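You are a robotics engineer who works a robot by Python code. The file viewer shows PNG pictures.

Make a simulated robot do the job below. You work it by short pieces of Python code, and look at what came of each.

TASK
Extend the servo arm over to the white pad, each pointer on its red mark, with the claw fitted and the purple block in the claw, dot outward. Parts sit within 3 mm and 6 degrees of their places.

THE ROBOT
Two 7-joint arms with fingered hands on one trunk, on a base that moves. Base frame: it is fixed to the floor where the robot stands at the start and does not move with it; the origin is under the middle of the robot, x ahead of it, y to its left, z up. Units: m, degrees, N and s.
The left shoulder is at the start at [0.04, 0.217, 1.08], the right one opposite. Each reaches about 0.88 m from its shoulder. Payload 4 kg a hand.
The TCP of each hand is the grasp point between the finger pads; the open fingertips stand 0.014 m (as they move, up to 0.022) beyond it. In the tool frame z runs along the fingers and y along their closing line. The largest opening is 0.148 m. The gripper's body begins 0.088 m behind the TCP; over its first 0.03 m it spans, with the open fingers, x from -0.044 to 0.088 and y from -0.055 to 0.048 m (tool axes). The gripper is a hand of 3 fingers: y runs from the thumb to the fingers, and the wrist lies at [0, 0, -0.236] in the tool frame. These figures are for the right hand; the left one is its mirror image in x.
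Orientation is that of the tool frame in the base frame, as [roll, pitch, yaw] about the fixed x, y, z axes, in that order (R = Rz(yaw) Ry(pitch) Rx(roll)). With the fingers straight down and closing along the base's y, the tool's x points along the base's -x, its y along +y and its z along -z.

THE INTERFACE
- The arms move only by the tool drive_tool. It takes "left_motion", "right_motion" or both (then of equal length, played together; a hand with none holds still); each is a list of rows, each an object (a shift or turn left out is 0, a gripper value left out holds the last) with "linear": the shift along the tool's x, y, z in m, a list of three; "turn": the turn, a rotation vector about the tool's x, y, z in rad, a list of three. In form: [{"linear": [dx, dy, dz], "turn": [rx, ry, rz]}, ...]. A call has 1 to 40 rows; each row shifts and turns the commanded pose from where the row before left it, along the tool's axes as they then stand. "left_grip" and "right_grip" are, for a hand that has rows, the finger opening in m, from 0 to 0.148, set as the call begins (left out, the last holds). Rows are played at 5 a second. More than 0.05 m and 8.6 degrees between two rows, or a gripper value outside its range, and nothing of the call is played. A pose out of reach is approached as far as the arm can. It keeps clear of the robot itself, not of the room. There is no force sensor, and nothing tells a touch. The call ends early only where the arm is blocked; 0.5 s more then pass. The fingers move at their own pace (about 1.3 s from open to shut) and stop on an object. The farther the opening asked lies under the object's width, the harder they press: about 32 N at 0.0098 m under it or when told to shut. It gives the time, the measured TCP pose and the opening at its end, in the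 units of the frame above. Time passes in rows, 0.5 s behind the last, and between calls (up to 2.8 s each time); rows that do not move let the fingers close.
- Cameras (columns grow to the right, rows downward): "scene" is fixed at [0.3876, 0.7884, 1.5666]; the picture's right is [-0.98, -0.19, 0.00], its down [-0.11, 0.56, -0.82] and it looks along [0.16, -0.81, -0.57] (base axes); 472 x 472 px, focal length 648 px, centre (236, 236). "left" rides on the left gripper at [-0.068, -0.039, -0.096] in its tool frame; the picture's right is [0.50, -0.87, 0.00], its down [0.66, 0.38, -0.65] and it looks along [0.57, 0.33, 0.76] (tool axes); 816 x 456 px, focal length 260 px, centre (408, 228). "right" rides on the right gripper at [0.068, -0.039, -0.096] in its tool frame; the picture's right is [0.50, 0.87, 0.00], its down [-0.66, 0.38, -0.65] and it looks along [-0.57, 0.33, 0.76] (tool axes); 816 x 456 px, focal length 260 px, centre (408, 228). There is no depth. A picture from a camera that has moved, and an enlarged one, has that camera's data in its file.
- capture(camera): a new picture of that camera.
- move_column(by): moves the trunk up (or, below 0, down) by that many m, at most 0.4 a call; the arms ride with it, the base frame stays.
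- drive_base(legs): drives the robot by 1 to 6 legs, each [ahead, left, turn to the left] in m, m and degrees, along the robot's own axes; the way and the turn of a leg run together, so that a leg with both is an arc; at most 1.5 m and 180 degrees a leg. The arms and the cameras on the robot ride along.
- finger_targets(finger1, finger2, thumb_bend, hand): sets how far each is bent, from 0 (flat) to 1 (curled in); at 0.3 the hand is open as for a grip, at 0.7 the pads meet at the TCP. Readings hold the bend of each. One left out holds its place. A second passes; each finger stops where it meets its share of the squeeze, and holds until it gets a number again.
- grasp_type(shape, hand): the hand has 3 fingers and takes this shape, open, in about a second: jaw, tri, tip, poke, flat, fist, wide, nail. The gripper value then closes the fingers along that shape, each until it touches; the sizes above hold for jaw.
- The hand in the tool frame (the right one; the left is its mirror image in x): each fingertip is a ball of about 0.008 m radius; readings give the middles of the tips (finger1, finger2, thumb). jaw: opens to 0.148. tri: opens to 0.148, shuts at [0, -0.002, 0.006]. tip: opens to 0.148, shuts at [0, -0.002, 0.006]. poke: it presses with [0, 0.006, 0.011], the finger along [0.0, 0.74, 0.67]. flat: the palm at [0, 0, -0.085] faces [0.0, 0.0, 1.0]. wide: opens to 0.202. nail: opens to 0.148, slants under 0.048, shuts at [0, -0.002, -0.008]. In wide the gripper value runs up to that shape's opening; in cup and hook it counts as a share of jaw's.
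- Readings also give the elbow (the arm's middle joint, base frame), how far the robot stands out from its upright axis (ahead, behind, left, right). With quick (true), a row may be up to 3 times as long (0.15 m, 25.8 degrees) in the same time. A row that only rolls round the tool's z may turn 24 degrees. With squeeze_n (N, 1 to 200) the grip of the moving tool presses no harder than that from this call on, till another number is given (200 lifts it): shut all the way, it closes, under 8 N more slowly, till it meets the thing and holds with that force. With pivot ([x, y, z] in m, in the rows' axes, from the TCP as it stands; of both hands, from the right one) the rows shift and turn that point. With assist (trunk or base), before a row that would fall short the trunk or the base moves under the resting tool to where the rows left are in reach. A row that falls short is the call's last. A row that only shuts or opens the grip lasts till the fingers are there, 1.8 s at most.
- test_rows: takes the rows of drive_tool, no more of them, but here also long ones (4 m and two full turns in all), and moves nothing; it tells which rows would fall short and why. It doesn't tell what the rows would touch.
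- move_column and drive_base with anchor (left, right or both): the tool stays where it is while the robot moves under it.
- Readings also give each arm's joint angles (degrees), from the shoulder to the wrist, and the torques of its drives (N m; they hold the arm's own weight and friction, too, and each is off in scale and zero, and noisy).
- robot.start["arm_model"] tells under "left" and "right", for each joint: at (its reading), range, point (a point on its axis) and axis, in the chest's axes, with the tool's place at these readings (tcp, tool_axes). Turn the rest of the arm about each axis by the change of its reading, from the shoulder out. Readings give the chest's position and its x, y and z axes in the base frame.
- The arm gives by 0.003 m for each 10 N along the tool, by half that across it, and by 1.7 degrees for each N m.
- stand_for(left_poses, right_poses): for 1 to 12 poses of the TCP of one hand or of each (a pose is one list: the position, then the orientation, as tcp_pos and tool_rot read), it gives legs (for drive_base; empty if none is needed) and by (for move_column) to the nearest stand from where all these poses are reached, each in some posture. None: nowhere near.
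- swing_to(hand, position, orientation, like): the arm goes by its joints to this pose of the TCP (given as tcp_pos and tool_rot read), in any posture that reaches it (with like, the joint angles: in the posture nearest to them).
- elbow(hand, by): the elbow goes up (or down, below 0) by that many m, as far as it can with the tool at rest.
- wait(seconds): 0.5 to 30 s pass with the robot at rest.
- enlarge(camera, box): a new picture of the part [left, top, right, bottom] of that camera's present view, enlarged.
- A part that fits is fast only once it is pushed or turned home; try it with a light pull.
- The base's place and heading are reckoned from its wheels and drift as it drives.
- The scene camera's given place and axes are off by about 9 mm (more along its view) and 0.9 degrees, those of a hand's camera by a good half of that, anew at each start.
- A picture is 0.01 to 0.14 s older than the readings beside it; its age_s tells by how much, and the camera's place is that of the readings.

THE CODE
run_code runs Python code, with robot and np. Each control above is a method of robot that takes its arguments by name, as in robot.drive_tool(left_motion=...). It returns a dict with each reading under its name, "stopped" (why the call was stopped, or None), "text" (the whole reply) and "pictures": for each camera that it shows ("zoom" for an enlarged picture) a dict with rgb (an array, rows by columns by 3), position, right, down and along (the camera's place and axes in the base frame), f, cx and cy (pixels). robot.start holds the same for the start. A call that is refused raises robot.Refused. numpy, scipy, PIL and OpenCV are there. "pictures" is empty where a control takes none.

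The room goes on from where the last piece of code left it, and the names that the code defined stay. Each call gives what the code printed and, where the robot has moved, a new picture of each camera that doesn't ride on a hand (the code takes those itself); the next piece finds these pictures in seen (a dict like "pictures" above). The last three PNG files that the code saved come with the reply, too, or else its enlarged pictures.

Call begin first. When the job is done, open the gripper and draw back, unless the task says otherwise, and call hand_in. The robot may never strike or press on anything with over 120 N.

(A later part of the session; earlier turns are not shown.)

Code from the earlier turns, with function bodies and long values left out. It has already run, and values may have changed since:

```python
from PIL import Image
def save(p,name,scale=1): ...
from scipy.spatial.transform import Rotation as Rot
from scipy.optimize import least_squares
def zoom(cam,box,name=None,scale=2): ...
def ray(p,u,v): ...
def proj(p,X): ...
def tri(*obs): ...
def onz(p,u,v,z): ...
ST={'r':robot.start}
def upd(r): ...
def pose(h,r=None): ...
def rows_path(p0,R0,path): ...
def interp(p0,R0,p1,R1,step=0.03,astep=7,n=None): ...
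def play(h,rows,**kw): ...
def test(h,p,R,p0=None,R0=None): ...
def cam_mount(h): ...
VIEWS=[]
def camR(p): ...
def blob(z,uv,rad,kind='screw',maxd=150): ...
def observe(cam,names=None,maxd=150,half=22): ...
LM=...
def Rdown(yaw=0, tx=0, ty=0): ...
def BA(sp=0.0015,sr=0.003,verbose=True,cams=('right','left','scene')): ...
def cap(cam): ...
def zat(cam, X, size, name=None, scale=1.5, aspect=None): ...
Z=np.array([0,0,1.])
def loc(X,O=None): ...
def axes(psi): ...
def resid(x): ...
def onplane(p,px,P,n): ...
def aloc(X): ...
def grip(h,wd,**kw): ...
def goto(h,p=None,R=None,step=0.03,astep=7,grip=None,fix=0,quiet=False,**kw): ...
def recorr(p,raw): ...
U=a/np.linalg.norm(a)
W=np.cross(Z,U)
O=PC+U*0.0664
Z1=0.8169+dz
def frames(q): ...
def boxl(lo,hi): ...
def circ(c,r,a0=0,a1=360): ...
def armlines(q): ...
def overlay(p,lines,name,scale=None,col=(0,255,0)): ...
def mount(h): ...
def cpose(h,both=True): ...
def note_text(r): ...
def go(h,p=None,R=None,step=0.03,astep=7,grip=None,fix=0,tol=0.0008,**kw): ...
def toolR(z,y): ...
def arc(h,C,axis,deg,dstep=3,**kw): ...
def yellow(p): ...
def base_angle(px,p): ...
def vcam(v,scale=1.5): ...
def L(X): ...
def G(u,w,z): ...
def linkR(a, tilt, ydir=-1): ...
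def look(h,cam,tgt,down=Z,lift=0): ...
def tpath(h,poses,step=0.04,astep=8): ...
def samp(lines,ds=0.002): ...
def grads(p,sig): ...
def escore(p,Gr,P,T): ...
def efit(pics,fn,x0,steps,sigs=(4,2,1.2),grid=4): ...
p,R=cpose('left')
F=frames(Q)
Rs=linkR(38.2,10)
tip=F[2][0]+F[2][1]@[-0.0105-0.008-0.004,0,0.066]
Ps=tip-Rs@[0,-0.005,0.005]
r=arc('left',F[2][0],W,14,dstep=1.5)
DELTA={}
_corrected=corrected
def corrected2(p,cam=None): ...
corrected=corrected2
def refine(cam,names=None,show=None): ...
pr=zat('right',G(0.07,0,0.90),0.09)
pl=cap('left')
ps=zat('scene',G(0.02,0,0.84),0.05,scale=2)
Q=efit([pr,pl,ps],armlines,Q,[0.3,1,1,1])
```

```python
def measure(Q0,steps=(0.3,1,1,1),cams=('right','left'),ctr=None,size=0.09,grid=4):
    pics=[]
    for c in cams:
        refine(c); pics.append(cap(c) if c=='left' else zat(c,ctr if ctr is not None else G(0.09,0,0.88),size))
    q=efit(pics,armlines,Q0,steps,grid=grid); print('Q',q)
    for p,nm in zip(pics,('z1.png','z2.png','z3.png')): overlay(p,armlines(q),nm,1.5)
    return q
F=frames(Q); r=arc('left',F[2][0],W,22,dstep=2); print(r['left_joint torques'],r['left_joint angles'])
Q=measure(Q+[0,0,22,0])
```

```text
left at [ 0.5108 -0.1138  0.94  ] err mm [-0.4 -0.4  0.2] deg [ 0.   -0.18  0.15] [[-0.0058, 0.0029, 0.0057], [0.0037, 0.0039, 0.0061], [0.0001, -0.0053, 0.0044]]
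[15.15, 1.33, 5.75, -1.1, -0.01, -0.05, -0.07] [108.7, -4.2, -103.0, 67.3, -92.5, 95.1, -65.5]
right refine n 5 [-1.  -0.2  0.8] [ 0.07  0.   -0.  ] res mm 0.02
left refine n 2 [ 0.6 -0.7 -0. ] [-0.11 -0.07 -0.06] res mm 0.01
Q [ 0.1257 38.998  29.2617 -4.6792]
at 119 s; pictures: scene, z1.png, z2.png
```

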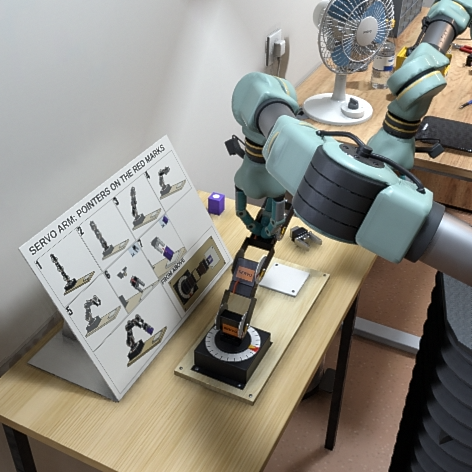

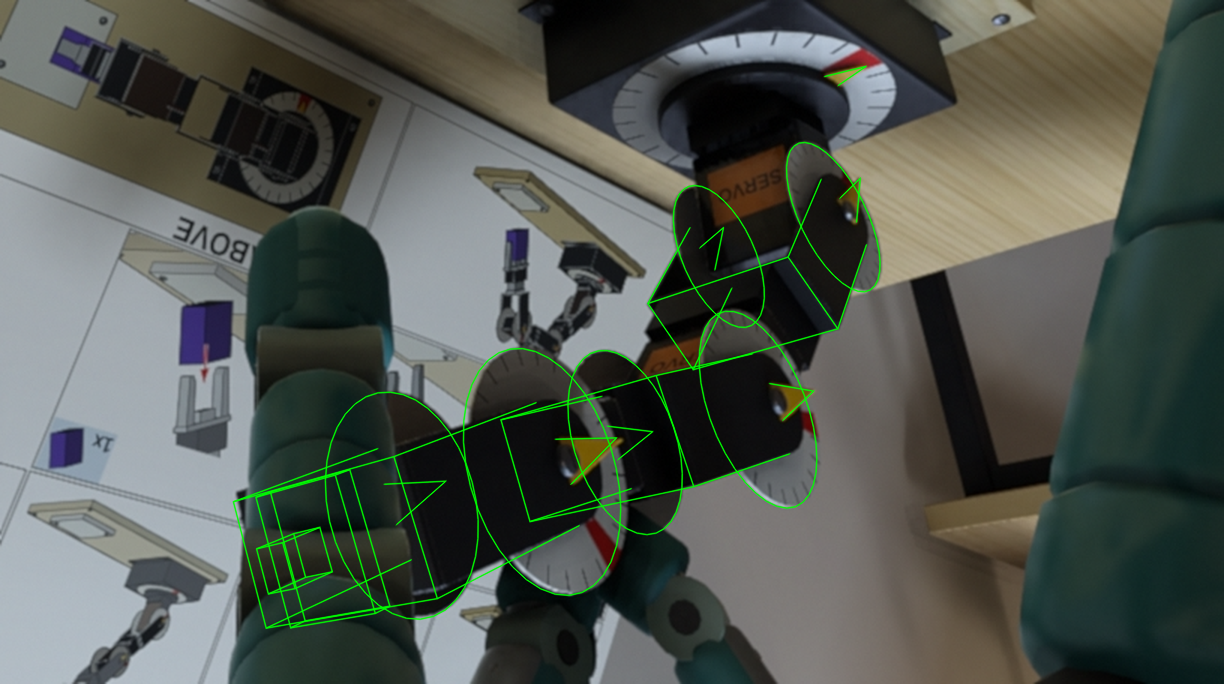

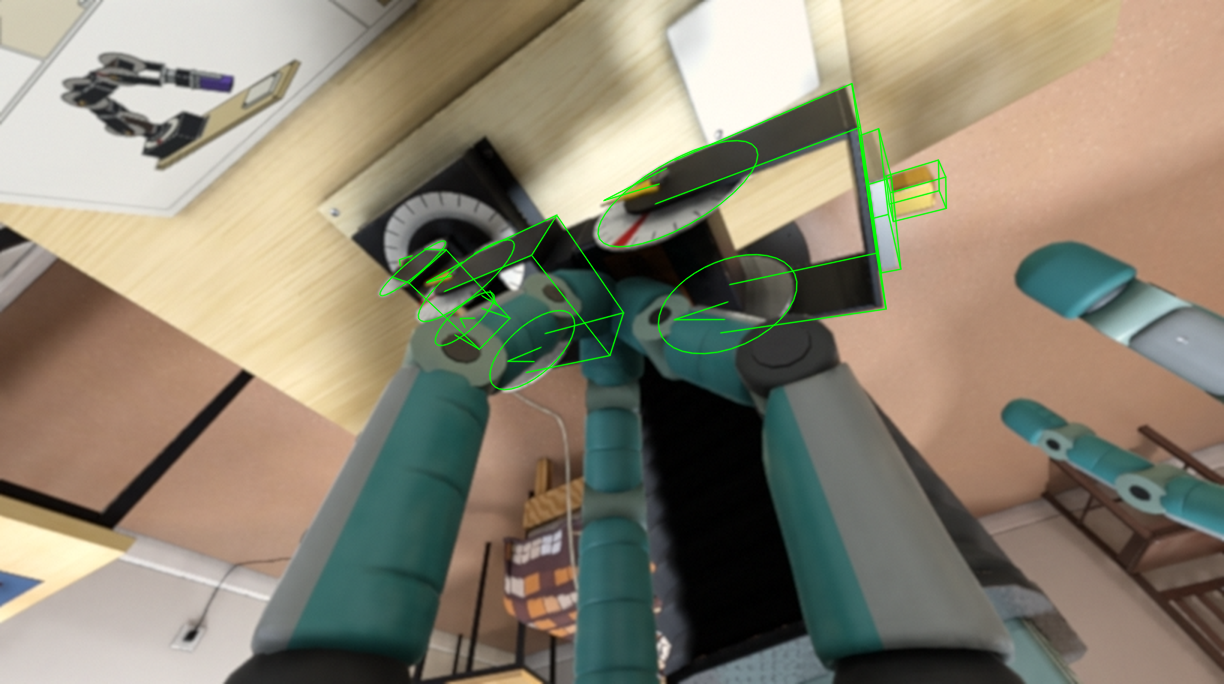

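```python
def arc(h,C,axis,deg,dstep=3,turn=1.0,**kw):
    p0,R0=cpose(h); n=max(1,int(np.ceil(abs(deg)/dstep))); path=[]; tp=p0+R0@[0,0,0.006]
    for i in range(1,n+1):
        M=Rot.from_rotvec(np.array(axis)*np.radians(deg*i/n)).as_matrix(); M2=Rot.from_rotvec(np.array(axis)*np.radians(turn*deg*i/n)).as_matrix()
        path.append((C+M@(tp-C)-M2@R0@[0,0,0.006],M2@R0))
    rows=rows_path(p0,R0,path); t=robot.test_rows(**{h+'_motion':rows})['text']
    if 'every row' not in t: print(t); return ST['r']
    r=play(h,rows,**kw); p1,R1=cpose(h)
    ev=np.degrees(Rot.from_matrix(R1@path[-1][1].T).as_rotvec())
    print(h,'at',p1,'err mm',((p1-path[-1][0])*1000).round(1),'deg',ev.round(2),r[h+'_fingertips'])
    if np.linalg.norm(p1-path[-1][0])>0.008 or np.linalg.norm(ev)>2: print(note_text(r))
    return r
F=frames(Q); r=arc('left',F[2][0],W,18,dstep=2,turn=0.3); print(r['left_joint torques'],r['left_joint angles'])
Q=measure(Q+[0,0,18,0])
```

```text
left at [ 0.5073 -0.1252  0.92  ] err mm [-0.8 -0.9 -2. ] deg [ 0.01  0.27 -0.08] [[-0.0058, 0.0029, 0.0057], [0.0037, 0.0039, 0.0061], [0.0001, -0.0053, 0.0044]]
[15.43, 2.15, 6.25, -0.55, 0.24, -0.17, -0.04] [108.5, -9.5, -106.3, 63.7, -94.0, 97.0, -65.6]
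right refine n 5 [-0.8 -0.4  0.6] [ 0.1   0.   -0.03] res mm 0.02
left refine n 2 [ 1. -1.  0.] [-0.22 -0.06 -0.23] res mm 0.02
Q [-0.253  38.8234 50.2855 -3.0656]
at 121 s; pictures: scene, z1.png, z2.png
```

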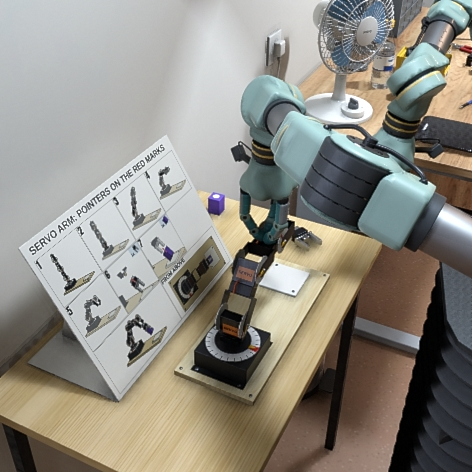

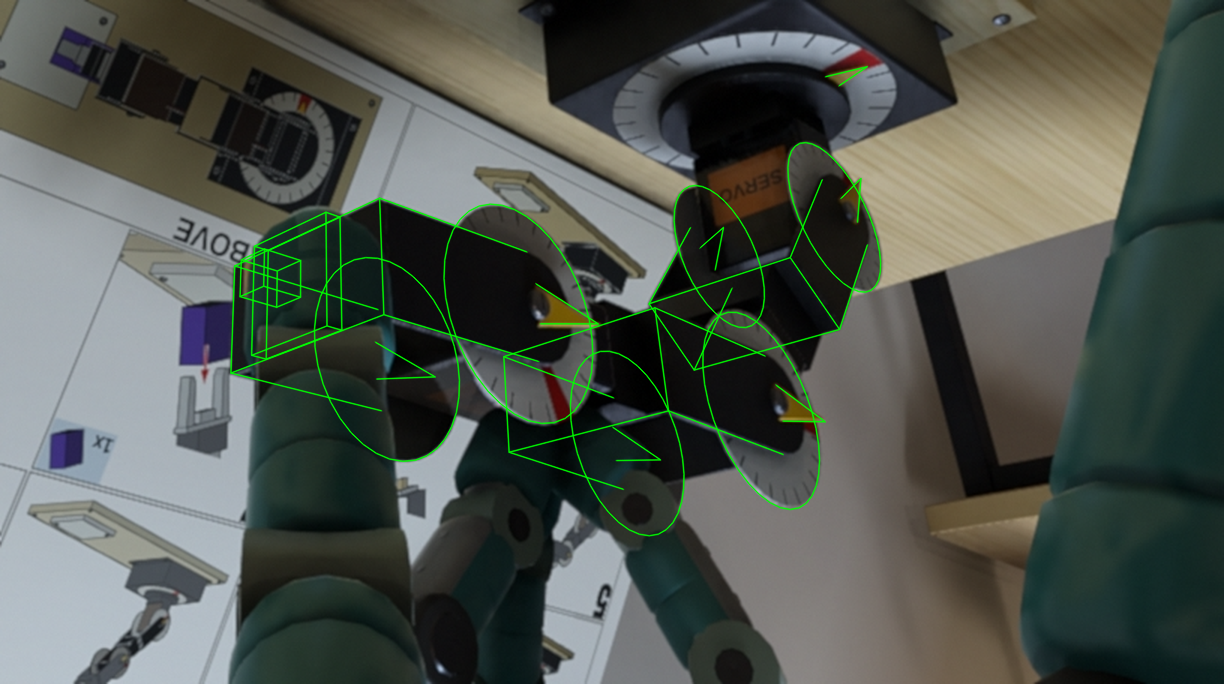

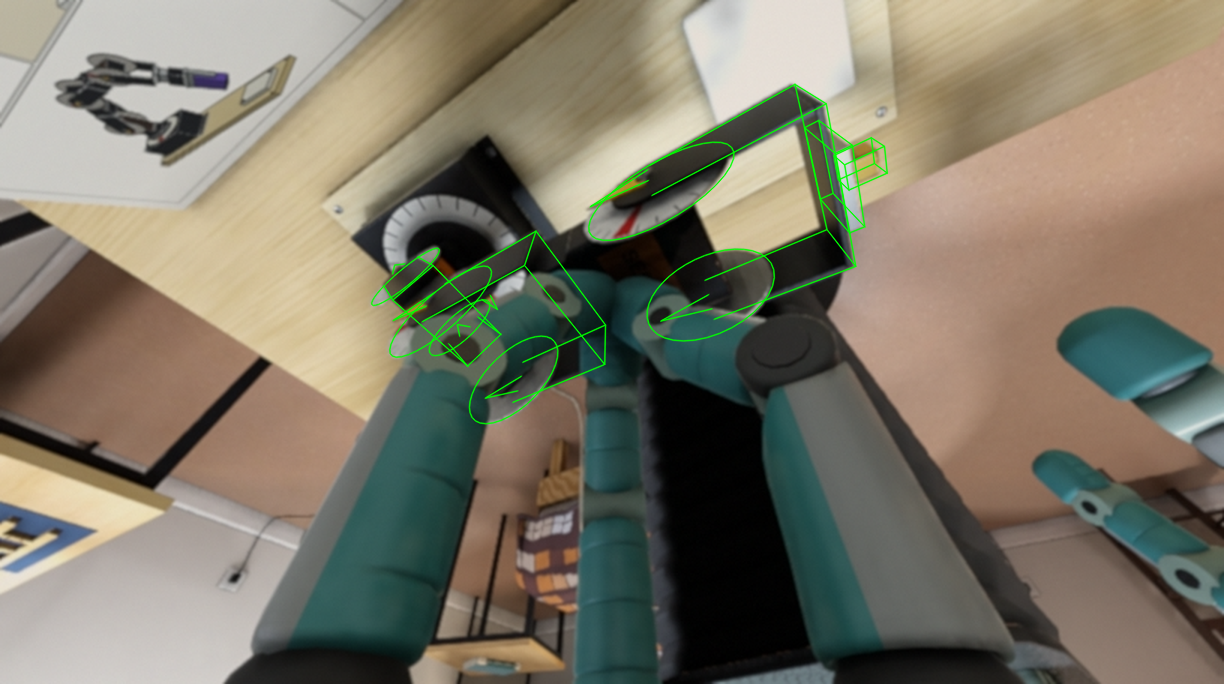

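```python
p,R=cpose('left'); go('left',p+Z*0.03,step=0.015); go('left',G(0.03,-0.02,1.03),Rdown(-15,-10,0))
AM=robot.start['arm_model']
def fk(h,q,chest=None,full=False):
    m=AM[h]; Rm=np.eye(3); t=np.zeros(3); pts=[]
    for a0,a,pt,ax in zip(m['at'],q,m['point'],m['axis']):
        pt=np.array(pt); ax=np.array(ax)/np.linalg.norm(ax); pts.append(Rm@pt+t)
        Rj=Rot.from_rotvec(ax*np.radians(a-a0)).as_matrix(); t=t+Rm@(pt-Rj@pt); Rm=Rm@Rj
    C=np.array(ST['r']['chest position']) if chest is None else chest; A=np.array(ST['r']['chest axes']).T
    p=C+A@(Rm@np.array(m['tcp'])+t); R=A@Rm@np.array(m['tool_axes']).T
    return (p,R,[C+A@x for x in pts]) if full else (p,R)
for h in('left','right'):
    p,R=fk(h,ST['r'][h+'_joint angles']); p1,R1=cpose(h); print(p-p1,np.degrees(Rot.from_matrix(R@R1.T).as_rotvec()),ST['r'][h+'_joint angles'])
def ik(h,p,R,q0,wq=0.0003,margin=3,chest=None):
    rg=np.array(AM[h]['range']); lo,hi=rg[:,0]+margin,rg[:,1]-margin; q0=np.clip(q0,lo+.1,hi-.1)
    def res(q):
        a,b=fk(h,q,chest); return np.concatenate([(a-p)*10,Rot.from_matrix(b@R.T).as_rotvec()*2,(q-q0)*wq*0.1])
    s=least_squares(res,q0,bounds=(lo,hi),max_nfev=60); return s.x,np.linalg.norm(s.fun[:6])
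def iks(h,p,R,n=14,seed=0,chest=None):
    rs=np.random.RandomState(seed); rg=np.array(AM[h]['range']); out=[]
    for i in range(n):
        q,e=ik(h,p,R,rs.uniform(rg[:,0],rg[:,1]),chest=chest)
        if e<0.01: out.append((np.minimum(q-rg[:,0],rg[:,1]-q).min(),q,fk(h,q,chest,True)[2][3]))
    out.sort(key=lambda a:-a[0])
    for m,q,el in out[:7]: print('   margin %.0f'%m,q.round(0),'elbow',el.round(2))
    return out
d3=U*0.5-Z*0.866
print('wrist push start'); iks('right',G(0.196,0,0.93),linkR(86,0))
print('wrist push end'); iks('right',G(0.2,0,0.87),linkR(150,0))
print('claw insert'); iks('right',G(0.191,-0.006,0.825),toolR(W*np.cos(.26)+d3*np.sin(.26),-d3))
print('claw pick'); iks('right',np.array([0.46,-0.37,0.74]),toolR(-Z,[0.6,-0.8,0]));
```

```text
left at [ 0.5064 -0.1245  0.9491] err mm [-0.9  0.7 -0.9] deg [ 0.14  0.04 -0.09] w 0.0
left at [ 0.5148 -0.0305  1.0314] err mm [0.2 0.1 1.4] deg [-0.1  -0.02 -0.05] w 0.0
[-0.0015  0.0025  0.0024] [-0.064  -0.2059 -0.1058] [117.2, 9.7, -100.2, 75.7, -89.1, 99.4, -71.9]
[-0.0035  0.0015  0.0014] [-0.1242 -0.1579  0.0463] [-38.0, 122.7, 45.0, 144.7, -106.1, 79.6, 150.1]
wrist push start
   margin 35 [ 115.   35. -112.  100. -104.  101.  133.] elbow [ 0.33 -0.4   1.2 ]
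   margin 23 [ 100.   37.  -89.  100.  141. -123.   30.] elbow [ 0.34 -0.41  1.13]
   margin 19 [  92.   37.  -77.  100.  145. -137.   40.] elbow [ 0.35 -0.41  1.1 ]
wrist push end
   margin 40 [ 81.  67. -96. 104. -51.  45.  97.] elbow [ 0.21 -0.54  1.05]
   margin 35 [ 33.  52. -23. 104. 129. -82. -25.] elbow [ 0.19 -0.49  0.9 ]
   margin 32 [  95.   66. -115.  104.  -37.   40.   88.] elbow [ 0.22 -0.54  1.08]
   margin 15 [ 106.   -8.  131.  104.  -31. -137. -114.] elbow [ 0.4  -0.19  1.17]
   margin 13 [ 104.  -10.  128.  104.  -23. -145. -107.] elbow [ 0.4  -0.17  1.15]
   margin 3 [100. -13. 122. 104.  32. 161. -55.] elbow [ 0.4  -0.16  1.13]
claw insert
   margin 13 [  30.   28.  -67.  131.   11. -137.   92.] elbow [ 0.22 -0.36  0.8 ]
   margin 13 [  20.   24.  -55.  131.   -3. -123.   74.] elbow [ 0.18 -0.34  0.76]
   margin 13 [  14.   18.  -46.  131.  -11. -112.   61.] elbow [ 0.14 -0.31  0.74]
   margin 13 [ -0.  -1. -25. 131. -27. -82.  28.] elbow [ 0.07 -0.2   0.72]
   margin 4 [ 29.  28. -66. 131.  87. 137. 168.] elbow [ 0.21 -0.36  0.79]
   margin 3 [ -6. -20. -10. 131. -29. -59.   1.] elbow [ 0.03 -0.09  0.74]
   margin 3 [ -6. -20. -10. 131. -29. -59.   1.] elbow [ 0.03 -0.09  0.74]
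claw pick
   margin 33 [  70.   62.  -82.  101. -131.   99. -118.] elbow [ 0.23 -0.52  1.02]
   margin 32 [  93.   60. -115.  101. -115.   80. -109.] elbow [ 0.25 -0.52  1.08]
   margin 12 [106. -11. 134. 101. -86. -56. -12.] elbow [ 0.4  -0.17  1.16]
   margin 10 [  47.   56.  -47.  101. -154.  122. -134.] elbow [ 0.22 -0.5   0.94]
   margin 5 [ 51. -14.  53. 101.  57. 159.  99.] elbow [ 0.33 -0.15  0.87]
   margin 4 [  43.   54.  -41.  101. -160.  128. -139.] elbow [ 0.22 -0.5   0.93]
   margin 3 [ 111.   52. -144.  101.  -98.   60. -103.] elbow [ 0.27 -0.49  1.15]
at 124 s; pictures: scene
```

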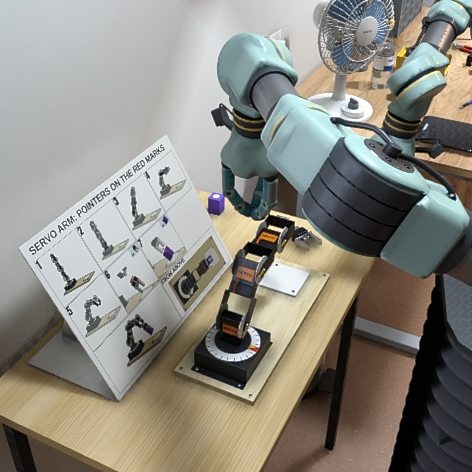

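```python
refine('left'); pl=cap('left'); overlay(pl,armlines(Q),'l.png',1.5)
F=frames(Q); a3=sum(Q[1:])
Rs=linkR(a3,-12)@Rot.from_euler('z',-60,degrees=True).as_matrix()
tip=F[3][0]+F[3][1]@[-0.0123-0.008-0.004,0,0.0465]; Ps=tip-Rs@[0,0,0.005]
def arcpath(p0,R0,C,axis,deg,n,turn=1):
    tp=p0+R0@[0,0,0.006]; out=[]
    for i in range(1,n+1):
        M=Rot.from_rotvec(np.array(axis)*np.radians(deg*i/n)).as_matrix(); M2=Rot.from_rotvec(np.array(axis)*np.radians(turn*deg*i/n)).as_matrix()
        out.append((C+M@(tp-C)-M2@R0@[0,0,0.006],M2@R0))
    return out
tpath('right',[(G(0.28,-0.12,0.98),Rdown(20)),(Ps+Z*0.05,Rs),(Ps,Rs)]+arcpath(Ps,Rs,F[3][0],W,70,10));
```

```text
left refine n 2 [0.7 0.  0.3] [ 0.01 -0.28  0.03] res mm 0.04
20 right hand would fall short: row 8, 10 (row 8: joint 1, 2 at its end (1 is at the shoulder); short by 0.03 m and 6.0 degrees; another posture of the arm reaches the last pose; with assist the robot looks for a place from which the rows are in reach)
right fingertips at the last pose, as now bent (base frame): [[0.418, -0.197, 0.828], [0.505, -0.145, 0.927], [0.555, -0.233, 0.827]]
at 124 s; pictures: scene, l.png
```

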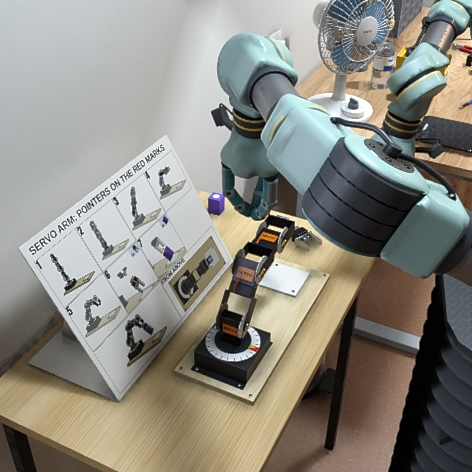

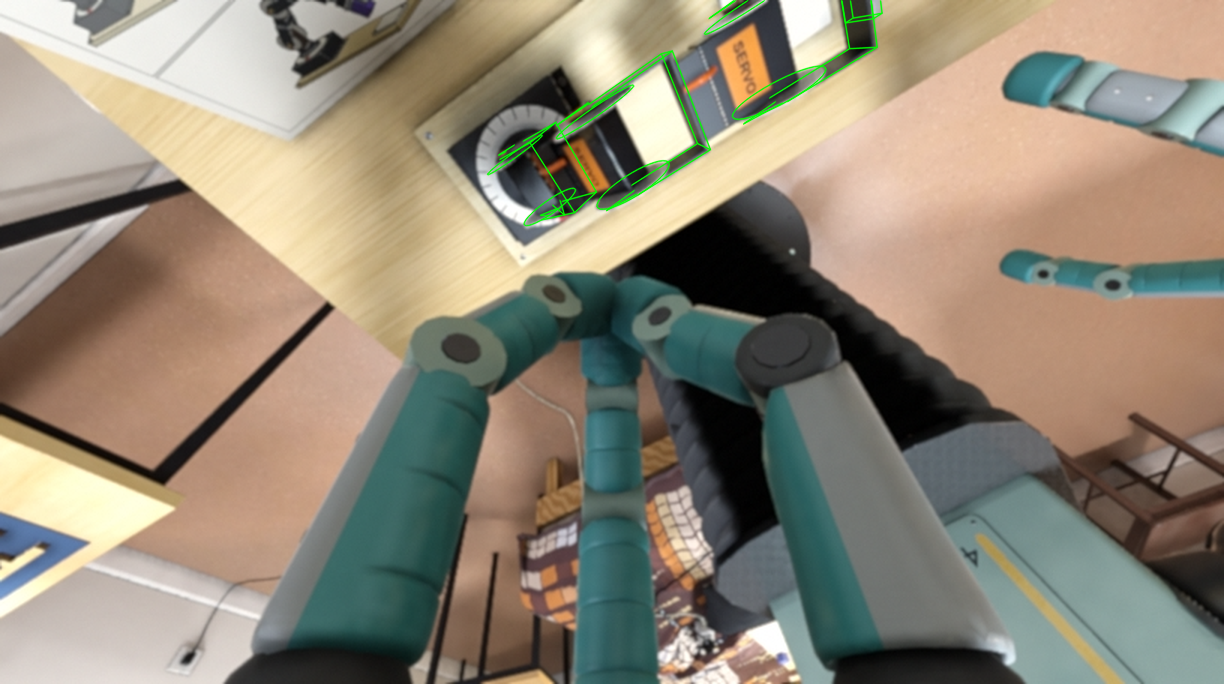

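```python
def eul(R): return [float(a) for a in Rot.from_matrix(R).as_euler('xyz',degrees=True)]
def swing(h,p,R,like):
    r=upd(robot.swing_to(hand=h,position=[float(a) for a in p],orientation=eul(R),like=[float(a) for a in like])); print(r[h+'_tcp_pos'],r[h+'_joint angles'],r[h+'_elbow'],note_text(r)); return r
go('left',G(-0.08,-0.03,1.08))
go('right',[0.35,-0.42,1.0],Rdown(20),grip=0.0)
q,e=ik('right',np.array([0.36,-0.42,1.0]),Rdown(40),np.array([110,55,-110,110,-105,100,80.])); print(q,e)
swing('right',[0.36,-0.42,1.0],Rdown(40),q)
tpath('right',[(G(0.28,-0.06,1.0),Rdown(40)),(Ps+Z*0.05,Rs),(Ps,Rs)]+arcpath(Ps,Rs,F[3][0],W,70,10));
```

```text
left at [0.5336 0.0787 1.0785] err mm [ 0.7  0.3 -1.5] deg [ 0.06  0.1  -0.07] w 0.0
right at [ 0.3511 -0.4214  1.0007] err mm [ 1.1 -1.4  0.7] deg [ 0.21  0.3  -0.13] w 0.115
[ 138.7527   74.6266 -117.6437  113.1021 -117.9955  129.8672   40.7499] 2.609415111461592e-06
[0.36, -0.4201, 0.9986] [135.2, 75.6, -112.2, 114.0, -120.2, 133.2, 39.6] [0.1317, -0.5641, 1.1519] []
20 every row is in reach
right fingertips at the last pose, as now bent (base frame): [[0.488, -0.192, 0.859], [0.494, -0.188, 0.866], [0.497, -0.195, 0.859]]
at 134 s; pictures: scene
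```

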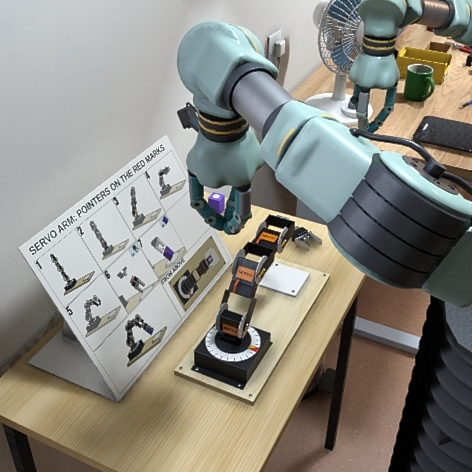

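```python
Pv,Rv=look('left',G(0.0,-0.25,0.97),G(0.16,0,0.88)); print(L(Pv),eul(Rv))
t=tpath('left',[(G(-0.08,-0.12,1.06),Rdown(90)),(Pv+Z*0.08,Rv),(Pv,Rv)])
if 'every row' in t:
    go('left',G(-0.08,-0.12,1.06),Rdown(90)); go('left',Pv+Z*0.08,Rv,grip=0.148); go('left',Pv,Rv)
    refine('left'); pl=cap('left'); overlay(pl,armlines(Q),'l.png',1.5)
    pl=zat('left',G(0.09,0,0.87),0.07); Q=efit([pl],armlines,Q,[0.3,.5,.5,1]); print(Q); overlay(pl,armlines(Q),'z1.png')
```

```text
[ 0.0634 -0.1509  0.9307] [162.49733821656625, -27.51566060688035, -13.058709339046453]
27 every row is in reach
left fingertips at the last pose, as now bent (base frame): [[0.378, -0.033, 0.924], [0.387, -0.036, 0.929], [0.386, -0.026, 0.925]]
left at [0.4459 0.103  1.0617] err mm [-0.   1.7  1.7] deg [ 0.02 -0.02  0.06] w 0.0
left at [ 0.3804 -0.0312  1.0101] err mm [ 0.9 -1.7 -0.5] deg [-0.12 -0.27  0.02] w 0.1472
left at [ 0.3796 -0.0293  0.9323] err mm [0.1 0.2 1.6] deg [ 0.22  0.34 -0.09] w 0.1472
left refine n 5 [ 1.6  0.  -0.7] [ 0.02 -0.05  0.07] res mm 0.04
[-0.127  38.7923 50.5549 -3.4191]
at 142 s; pictures: scene, l.png, z1.png
```

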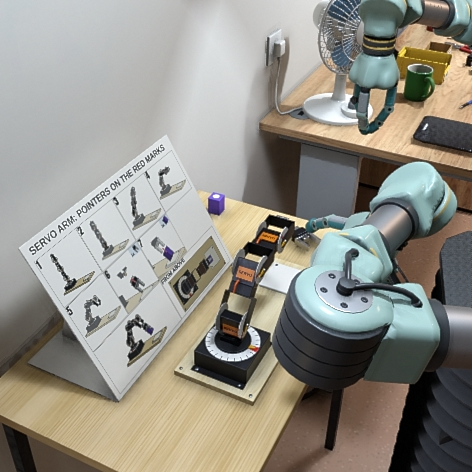

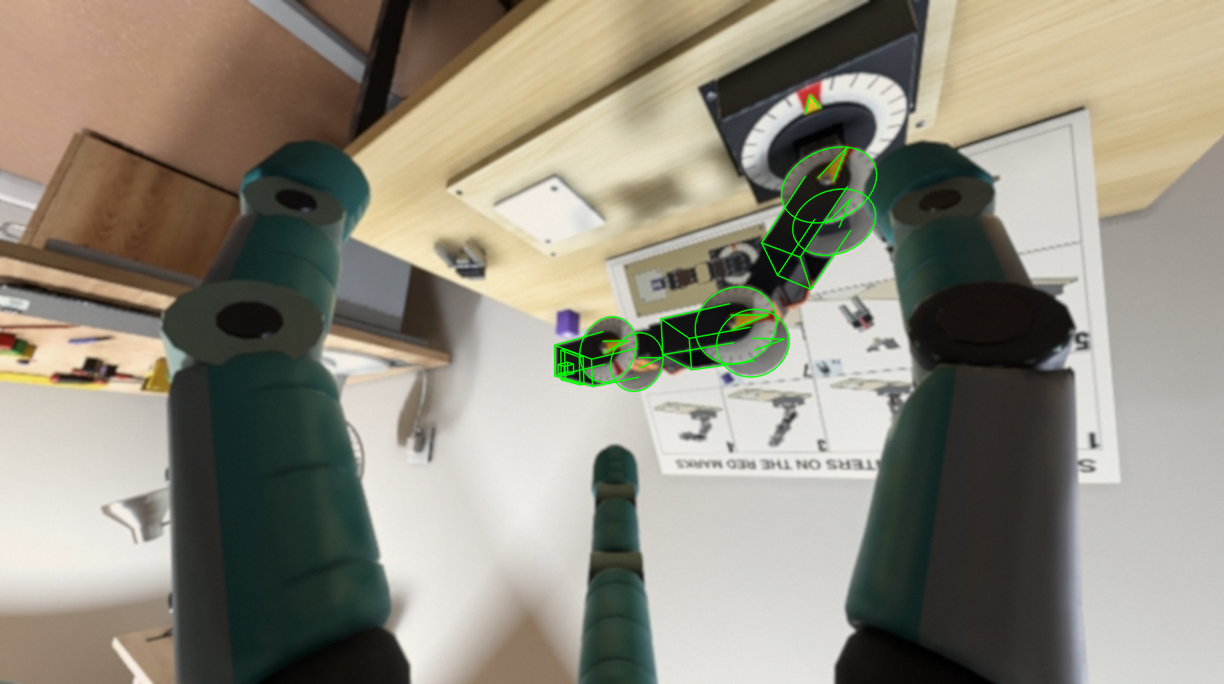

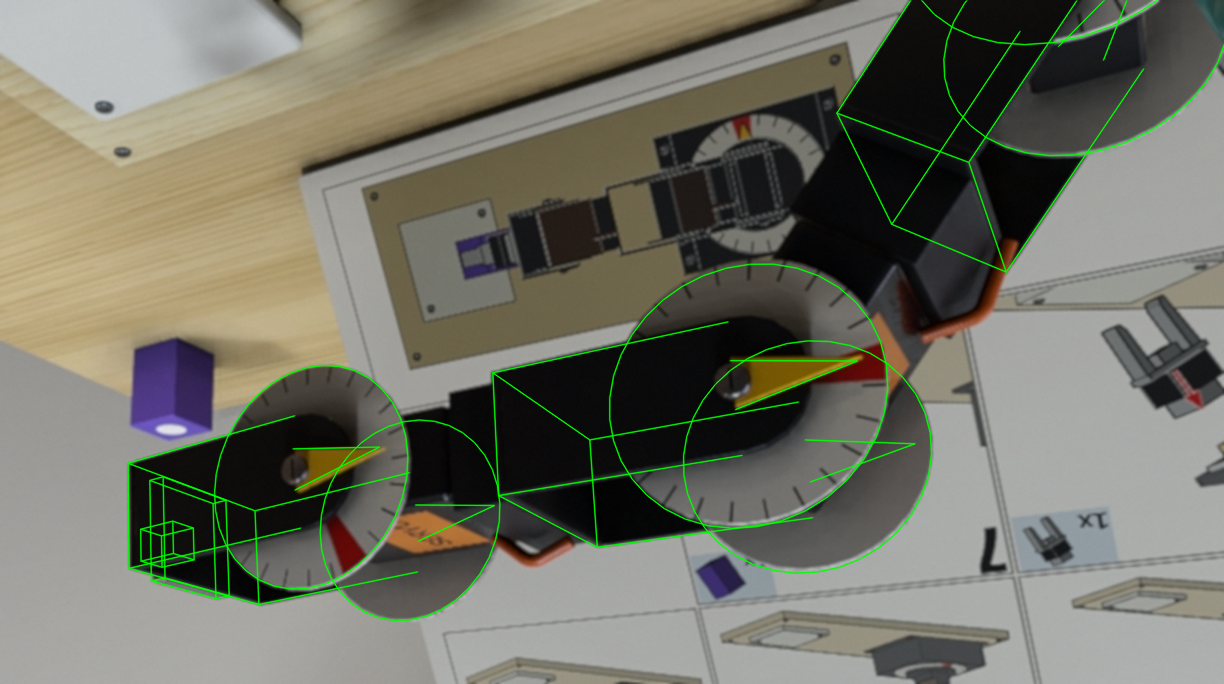

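```python
F=frames(Q); a3=sum(Q[1:]); Rs=linkR(a3,-5)@Rot.from_euler('z',-60,degrees=True).as_matrix()
tip=F[3][0]+F[3][1]@[-0.0123-0.008-0.003,0,0.0455]; Ps=tip-Rs@[0,0,0.005]
go('right',G(0.28,-0.04,1.0),Rdown(40)); go('right',Ps+Z*0.04,Rs); go('right',Ps,Rs,step=0.012,fix=1); print(ST['r']['right_joint torques'])
r=arc('right',F[3][0],W,28,dstep=3); print(r['right_joint torques'])
def mleft(Q0,steps=(0.3,.5,.5,1.5),ctr=None,size=0.075):
    refine('left'); pl=zat('left',G(0.11,0,0.86) if ctr is None else ctr,size); q=efit([pl],armlines,Q0,steps); print('Q',q); overlay(pl,armlines(q),'z1.png'); return q
Q=mleft(Q+[0,0,0,22])
```

```text
right at [ 0.4336 -0.2682  0.9999] err mm [ 2.  -1.1 -0.1] deg [-0.23  0.2   0.01] w 0.0
right at [ 0.4897 -0.193   0.9656] err mm [-2.2  0.6  0.4] deg [ 0.12  0.01 -0.45] w 0.0
right at [ 0.4913 -0.1941  0.9251] err mm [-0.6 -0.5 -0.1] deg [-0.4   0.01  0.2 ] w 0.0
[18.1, -0.15, 5.35, -1.93, -0.19, 0.18, 0.05]
right at [ 0.4887 -0.2061  0.9023] err mm [-0.2 -2.8  1.4] deg [-0.1  -0.19 -0.21] [[0.0046, 0.0029, 0.0066], [-0.0049, 0.0028, 0.0054], [0.0003, -0.0054, 0.0052]]
[14.46, 0.0, 6.08, -1.14, 0.12, -0.28, -0.02]
left refine n 5 [ 1.  -0.2 -1.2] [ 0.01 -0.15  0.06] res mm 0.09
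Q [-0.1298 38.7339 52.4592 17.0927]
at 149 s; pictures: scene, z1.png
```

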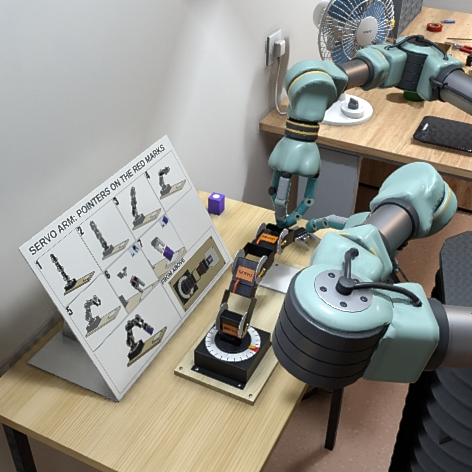

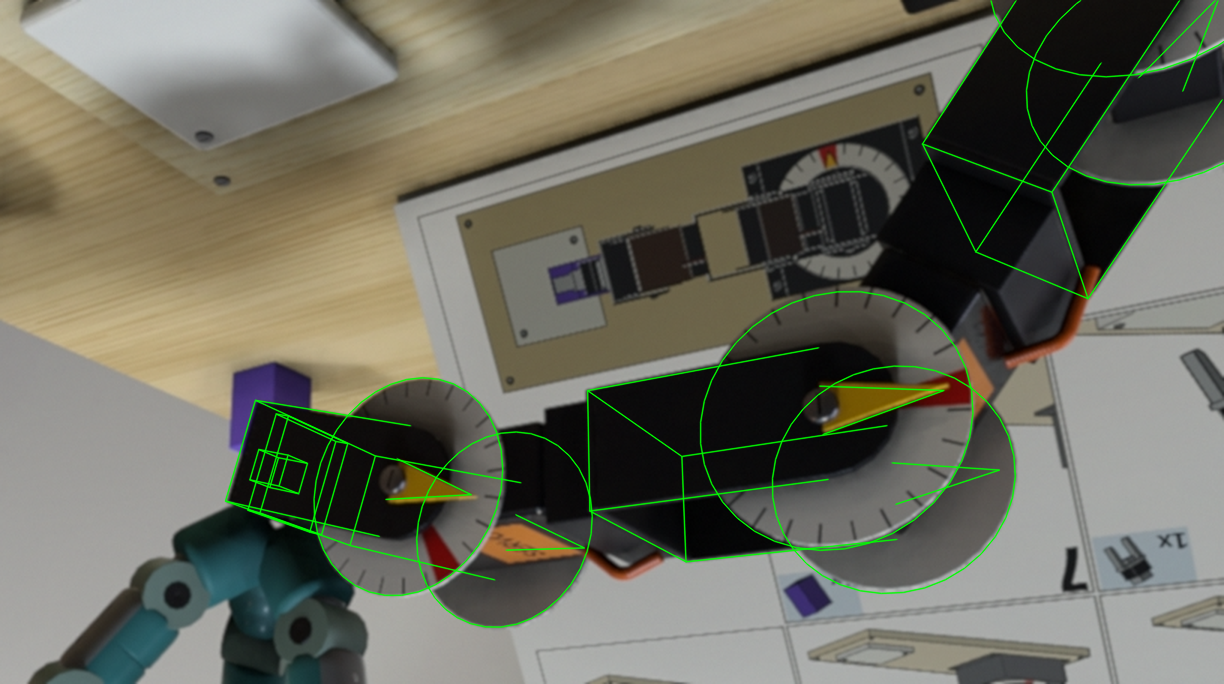

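```python
F=frames(Q); r=arc('right',F[3][0],W,38,dstep=3); print(r['right_joint torques'])
Q=mleft(Q+[0,0,0,38])
```

```text
right at [ 0.4892 -0.2002  0.8636] err mm [-0.7  1.2 -1.9] deg [0.22 0.33 0.22] [[0.0046, 0.0029, 0.0066], [-0.0049, 0.0028, 0.0054], [0.0003, -0.0054, 0.0052]]
[12.08, 4.84, 6.38, 0.59, 0.48, -0.39, -0.02]
left refine n 4 [ 1.3 -0.  -0.8] [ 0.04 -0.09  0.05] res mm 0.05
Q [-0.0708 38.7373 53.2677 53.1065]
at 152 s; pictures: scene, z1.png
```

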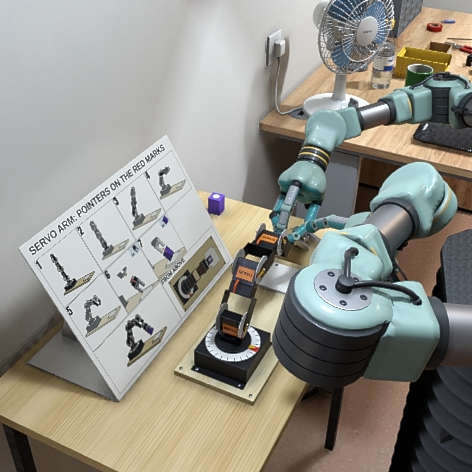

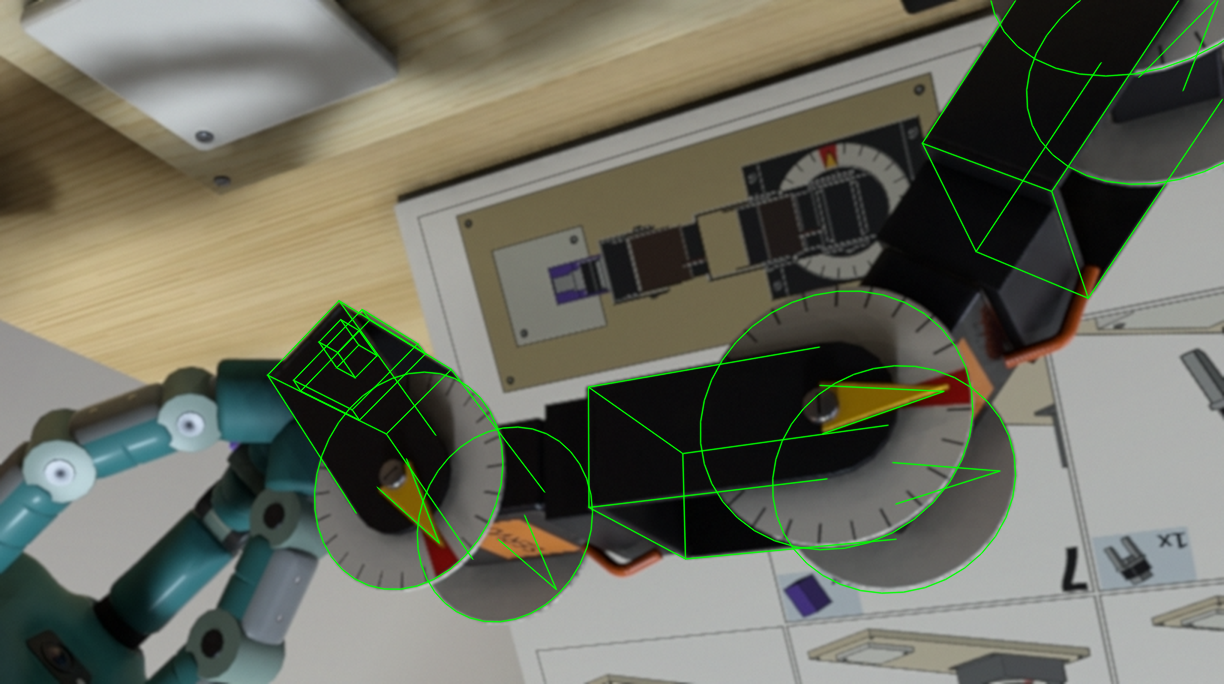

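```python
F=frames(Q); r=arc('right',F[3][0],W,8.3,dstep=1.5); print(r['right_joint torques'])
Q=mleft(Q+[0,0,0,8])
```

```text
right at [ 0.4895 -0.1967  0.8571] err mm [-0.8 -0.6  0.5] deg [-0.32 -0.49 -0.04] [[0.0046, 0.0029, 0.0066], [-0.0049, 0.0028, 0.0054], [0.0003, -0.0054, 0.0052]]
[11.75, 5.25, 6.17, 1.06, 0.53, -0.27, -0.02]
left refine n 5 [ 0.9 -0.  -1.4] [-0.01 -0.18  0.09] res mm 0.16
Q [-0.0512 38.8323 53.1757 61.8437]
at 154 s; pictures: scene, z1.png
```

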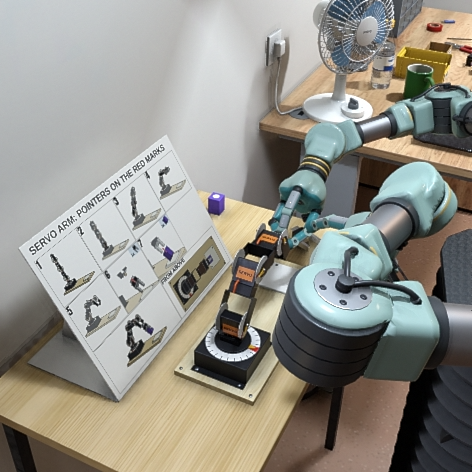

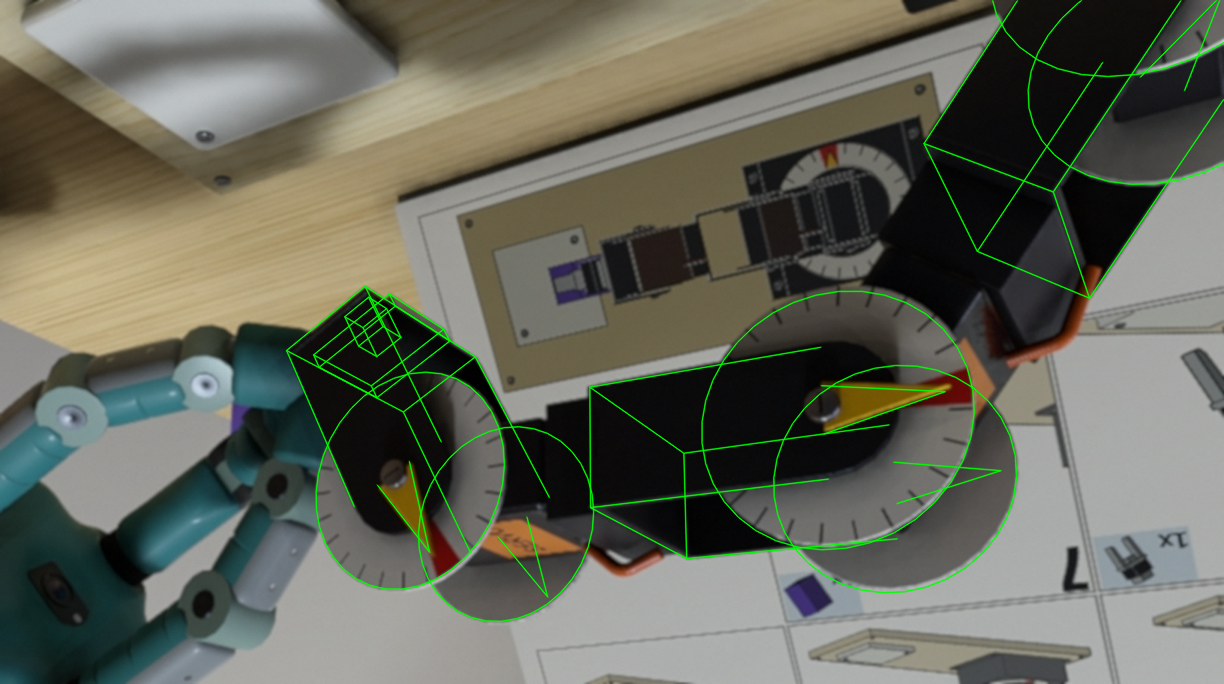

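```python
p,R=cpose('right'); go('right',p-R[:,2]*0.06,step=0.015)
CL0=np.array([0.455,-0.375,0.732])
go('right',[0.45,-0.37,0.90],Rdown(120),grip=0.148)
print(ST['r']['right_joint angles'])
Pv,Rv=CL0+[0,0,0.075],Rdown(200)
t=tpath('right',[(Pv+Z*0.05,Rv),(Pv,Rv)])
refine('right'); C1=zat('right',CL0,0.05,'z1.png')
overlay(cap('right'),[],'r.png',1.5);
```

```text
right at [ 0.4763 -0.251   0.8828] err mm [ 0.9 -1.9  0.1] deg [0.09 0.05 0.01] w 0.0
right at [ 0.4504 -0.3686  0.8973] err mm [ 0.4  1.4 -2.7] deg [ 0.27 -0.24 -0.24] w 0.1478
[97.6, 64.6, -90.6, 107.4, -123.9, 116.1, -25.5]
13 every row is in reach
right fingertips at the last pose, as now bent (base frame): [[0.536, -0.387, 0.802], [0.403, -0.436, 0.802], [0.427, -0.296, 0.802]]
right refine n 5 [-1.5 -0.1  0.4] [ 0.37  0.08 -0.18] res mm 0.03
at 158 s; pictures: scene, z1.png, r.png
```

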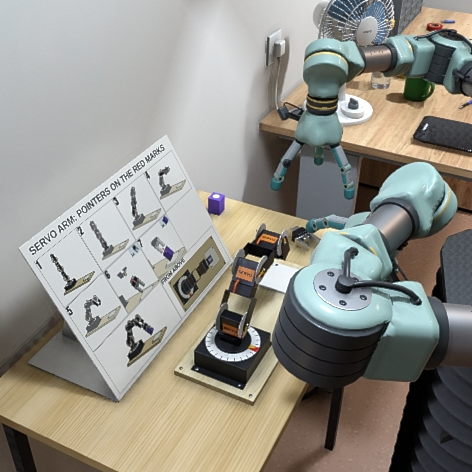

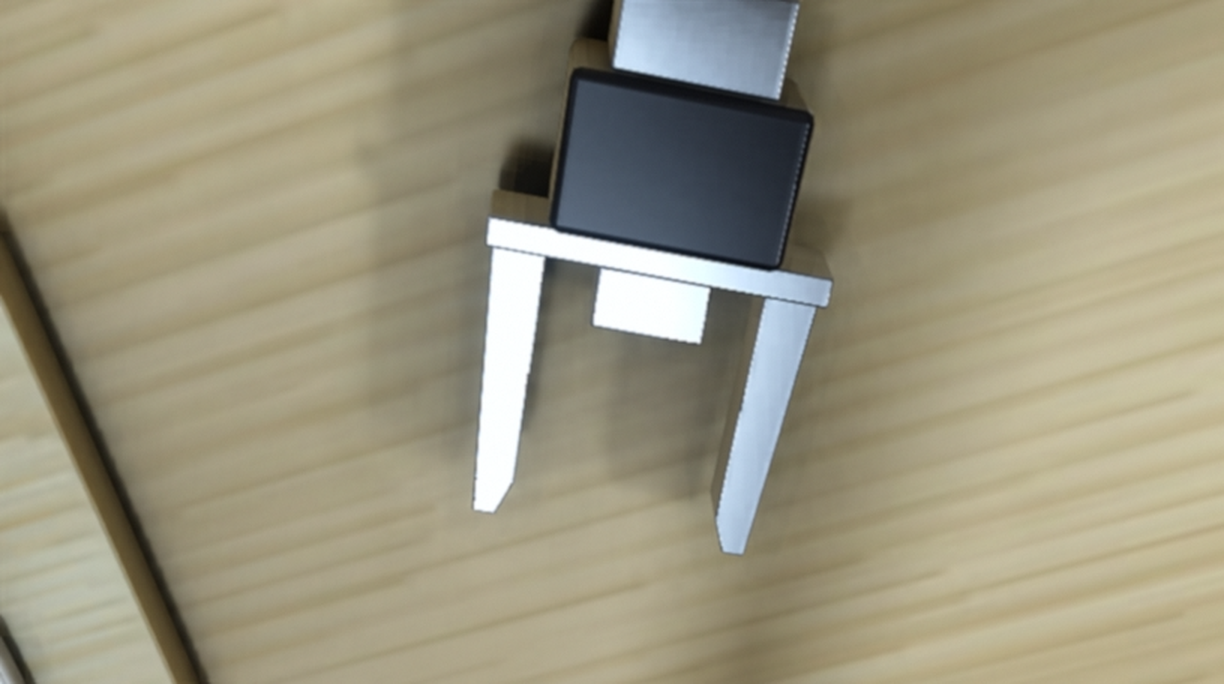

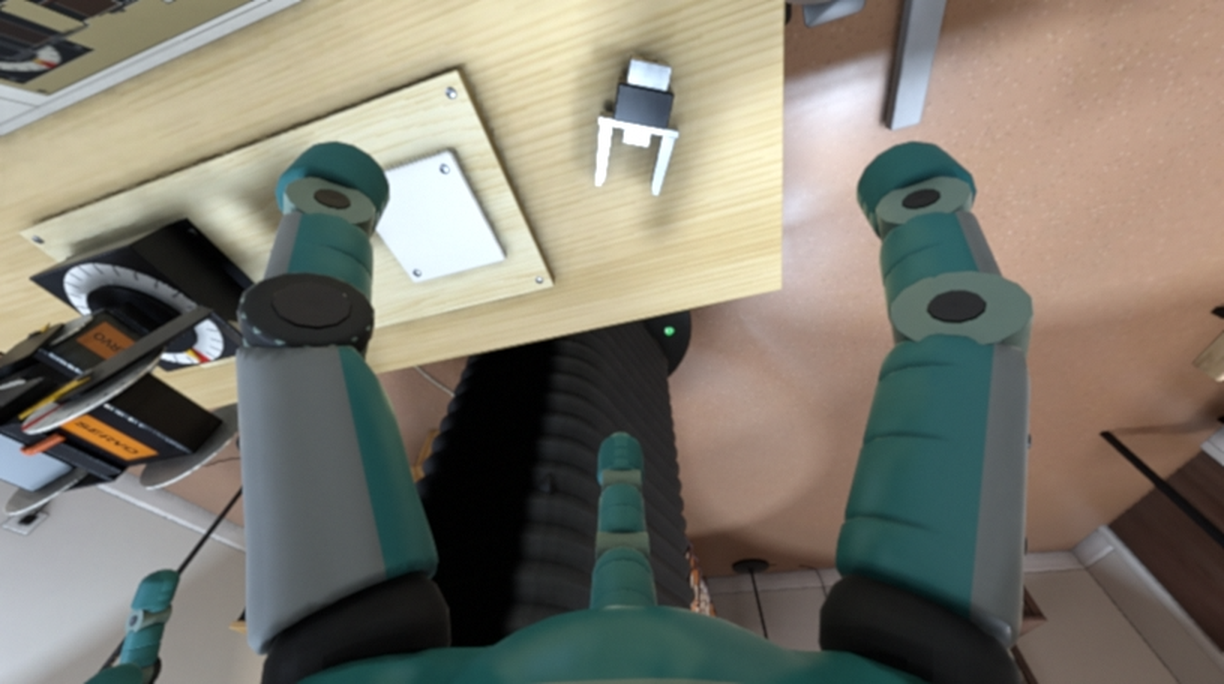

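```python
CL0=np.array([0.463,-0.385,0.735])
C1=zat('right',CL0,0.06,'z1.png')
go('right',[0.50,-0.42,0.80],Rdown(125)); refine('right')
C2=zat('right',CL0,0.04,'z2.png'); overlay(cap('right'),[],'r.png',1.5);
```

```text
right at [ 0.5001 -0.418   0.8004] err mm [0.1 2.  0.4] deg [ 0.09  0.02 -0.05] w 0.1478
right refine n 1 [-0.1 -0.6 -0.5] [-0.09 -0.02  0.05] res mm 0.01
at 160 s; pictures: scene, z1.png, z2.png, r.png
```

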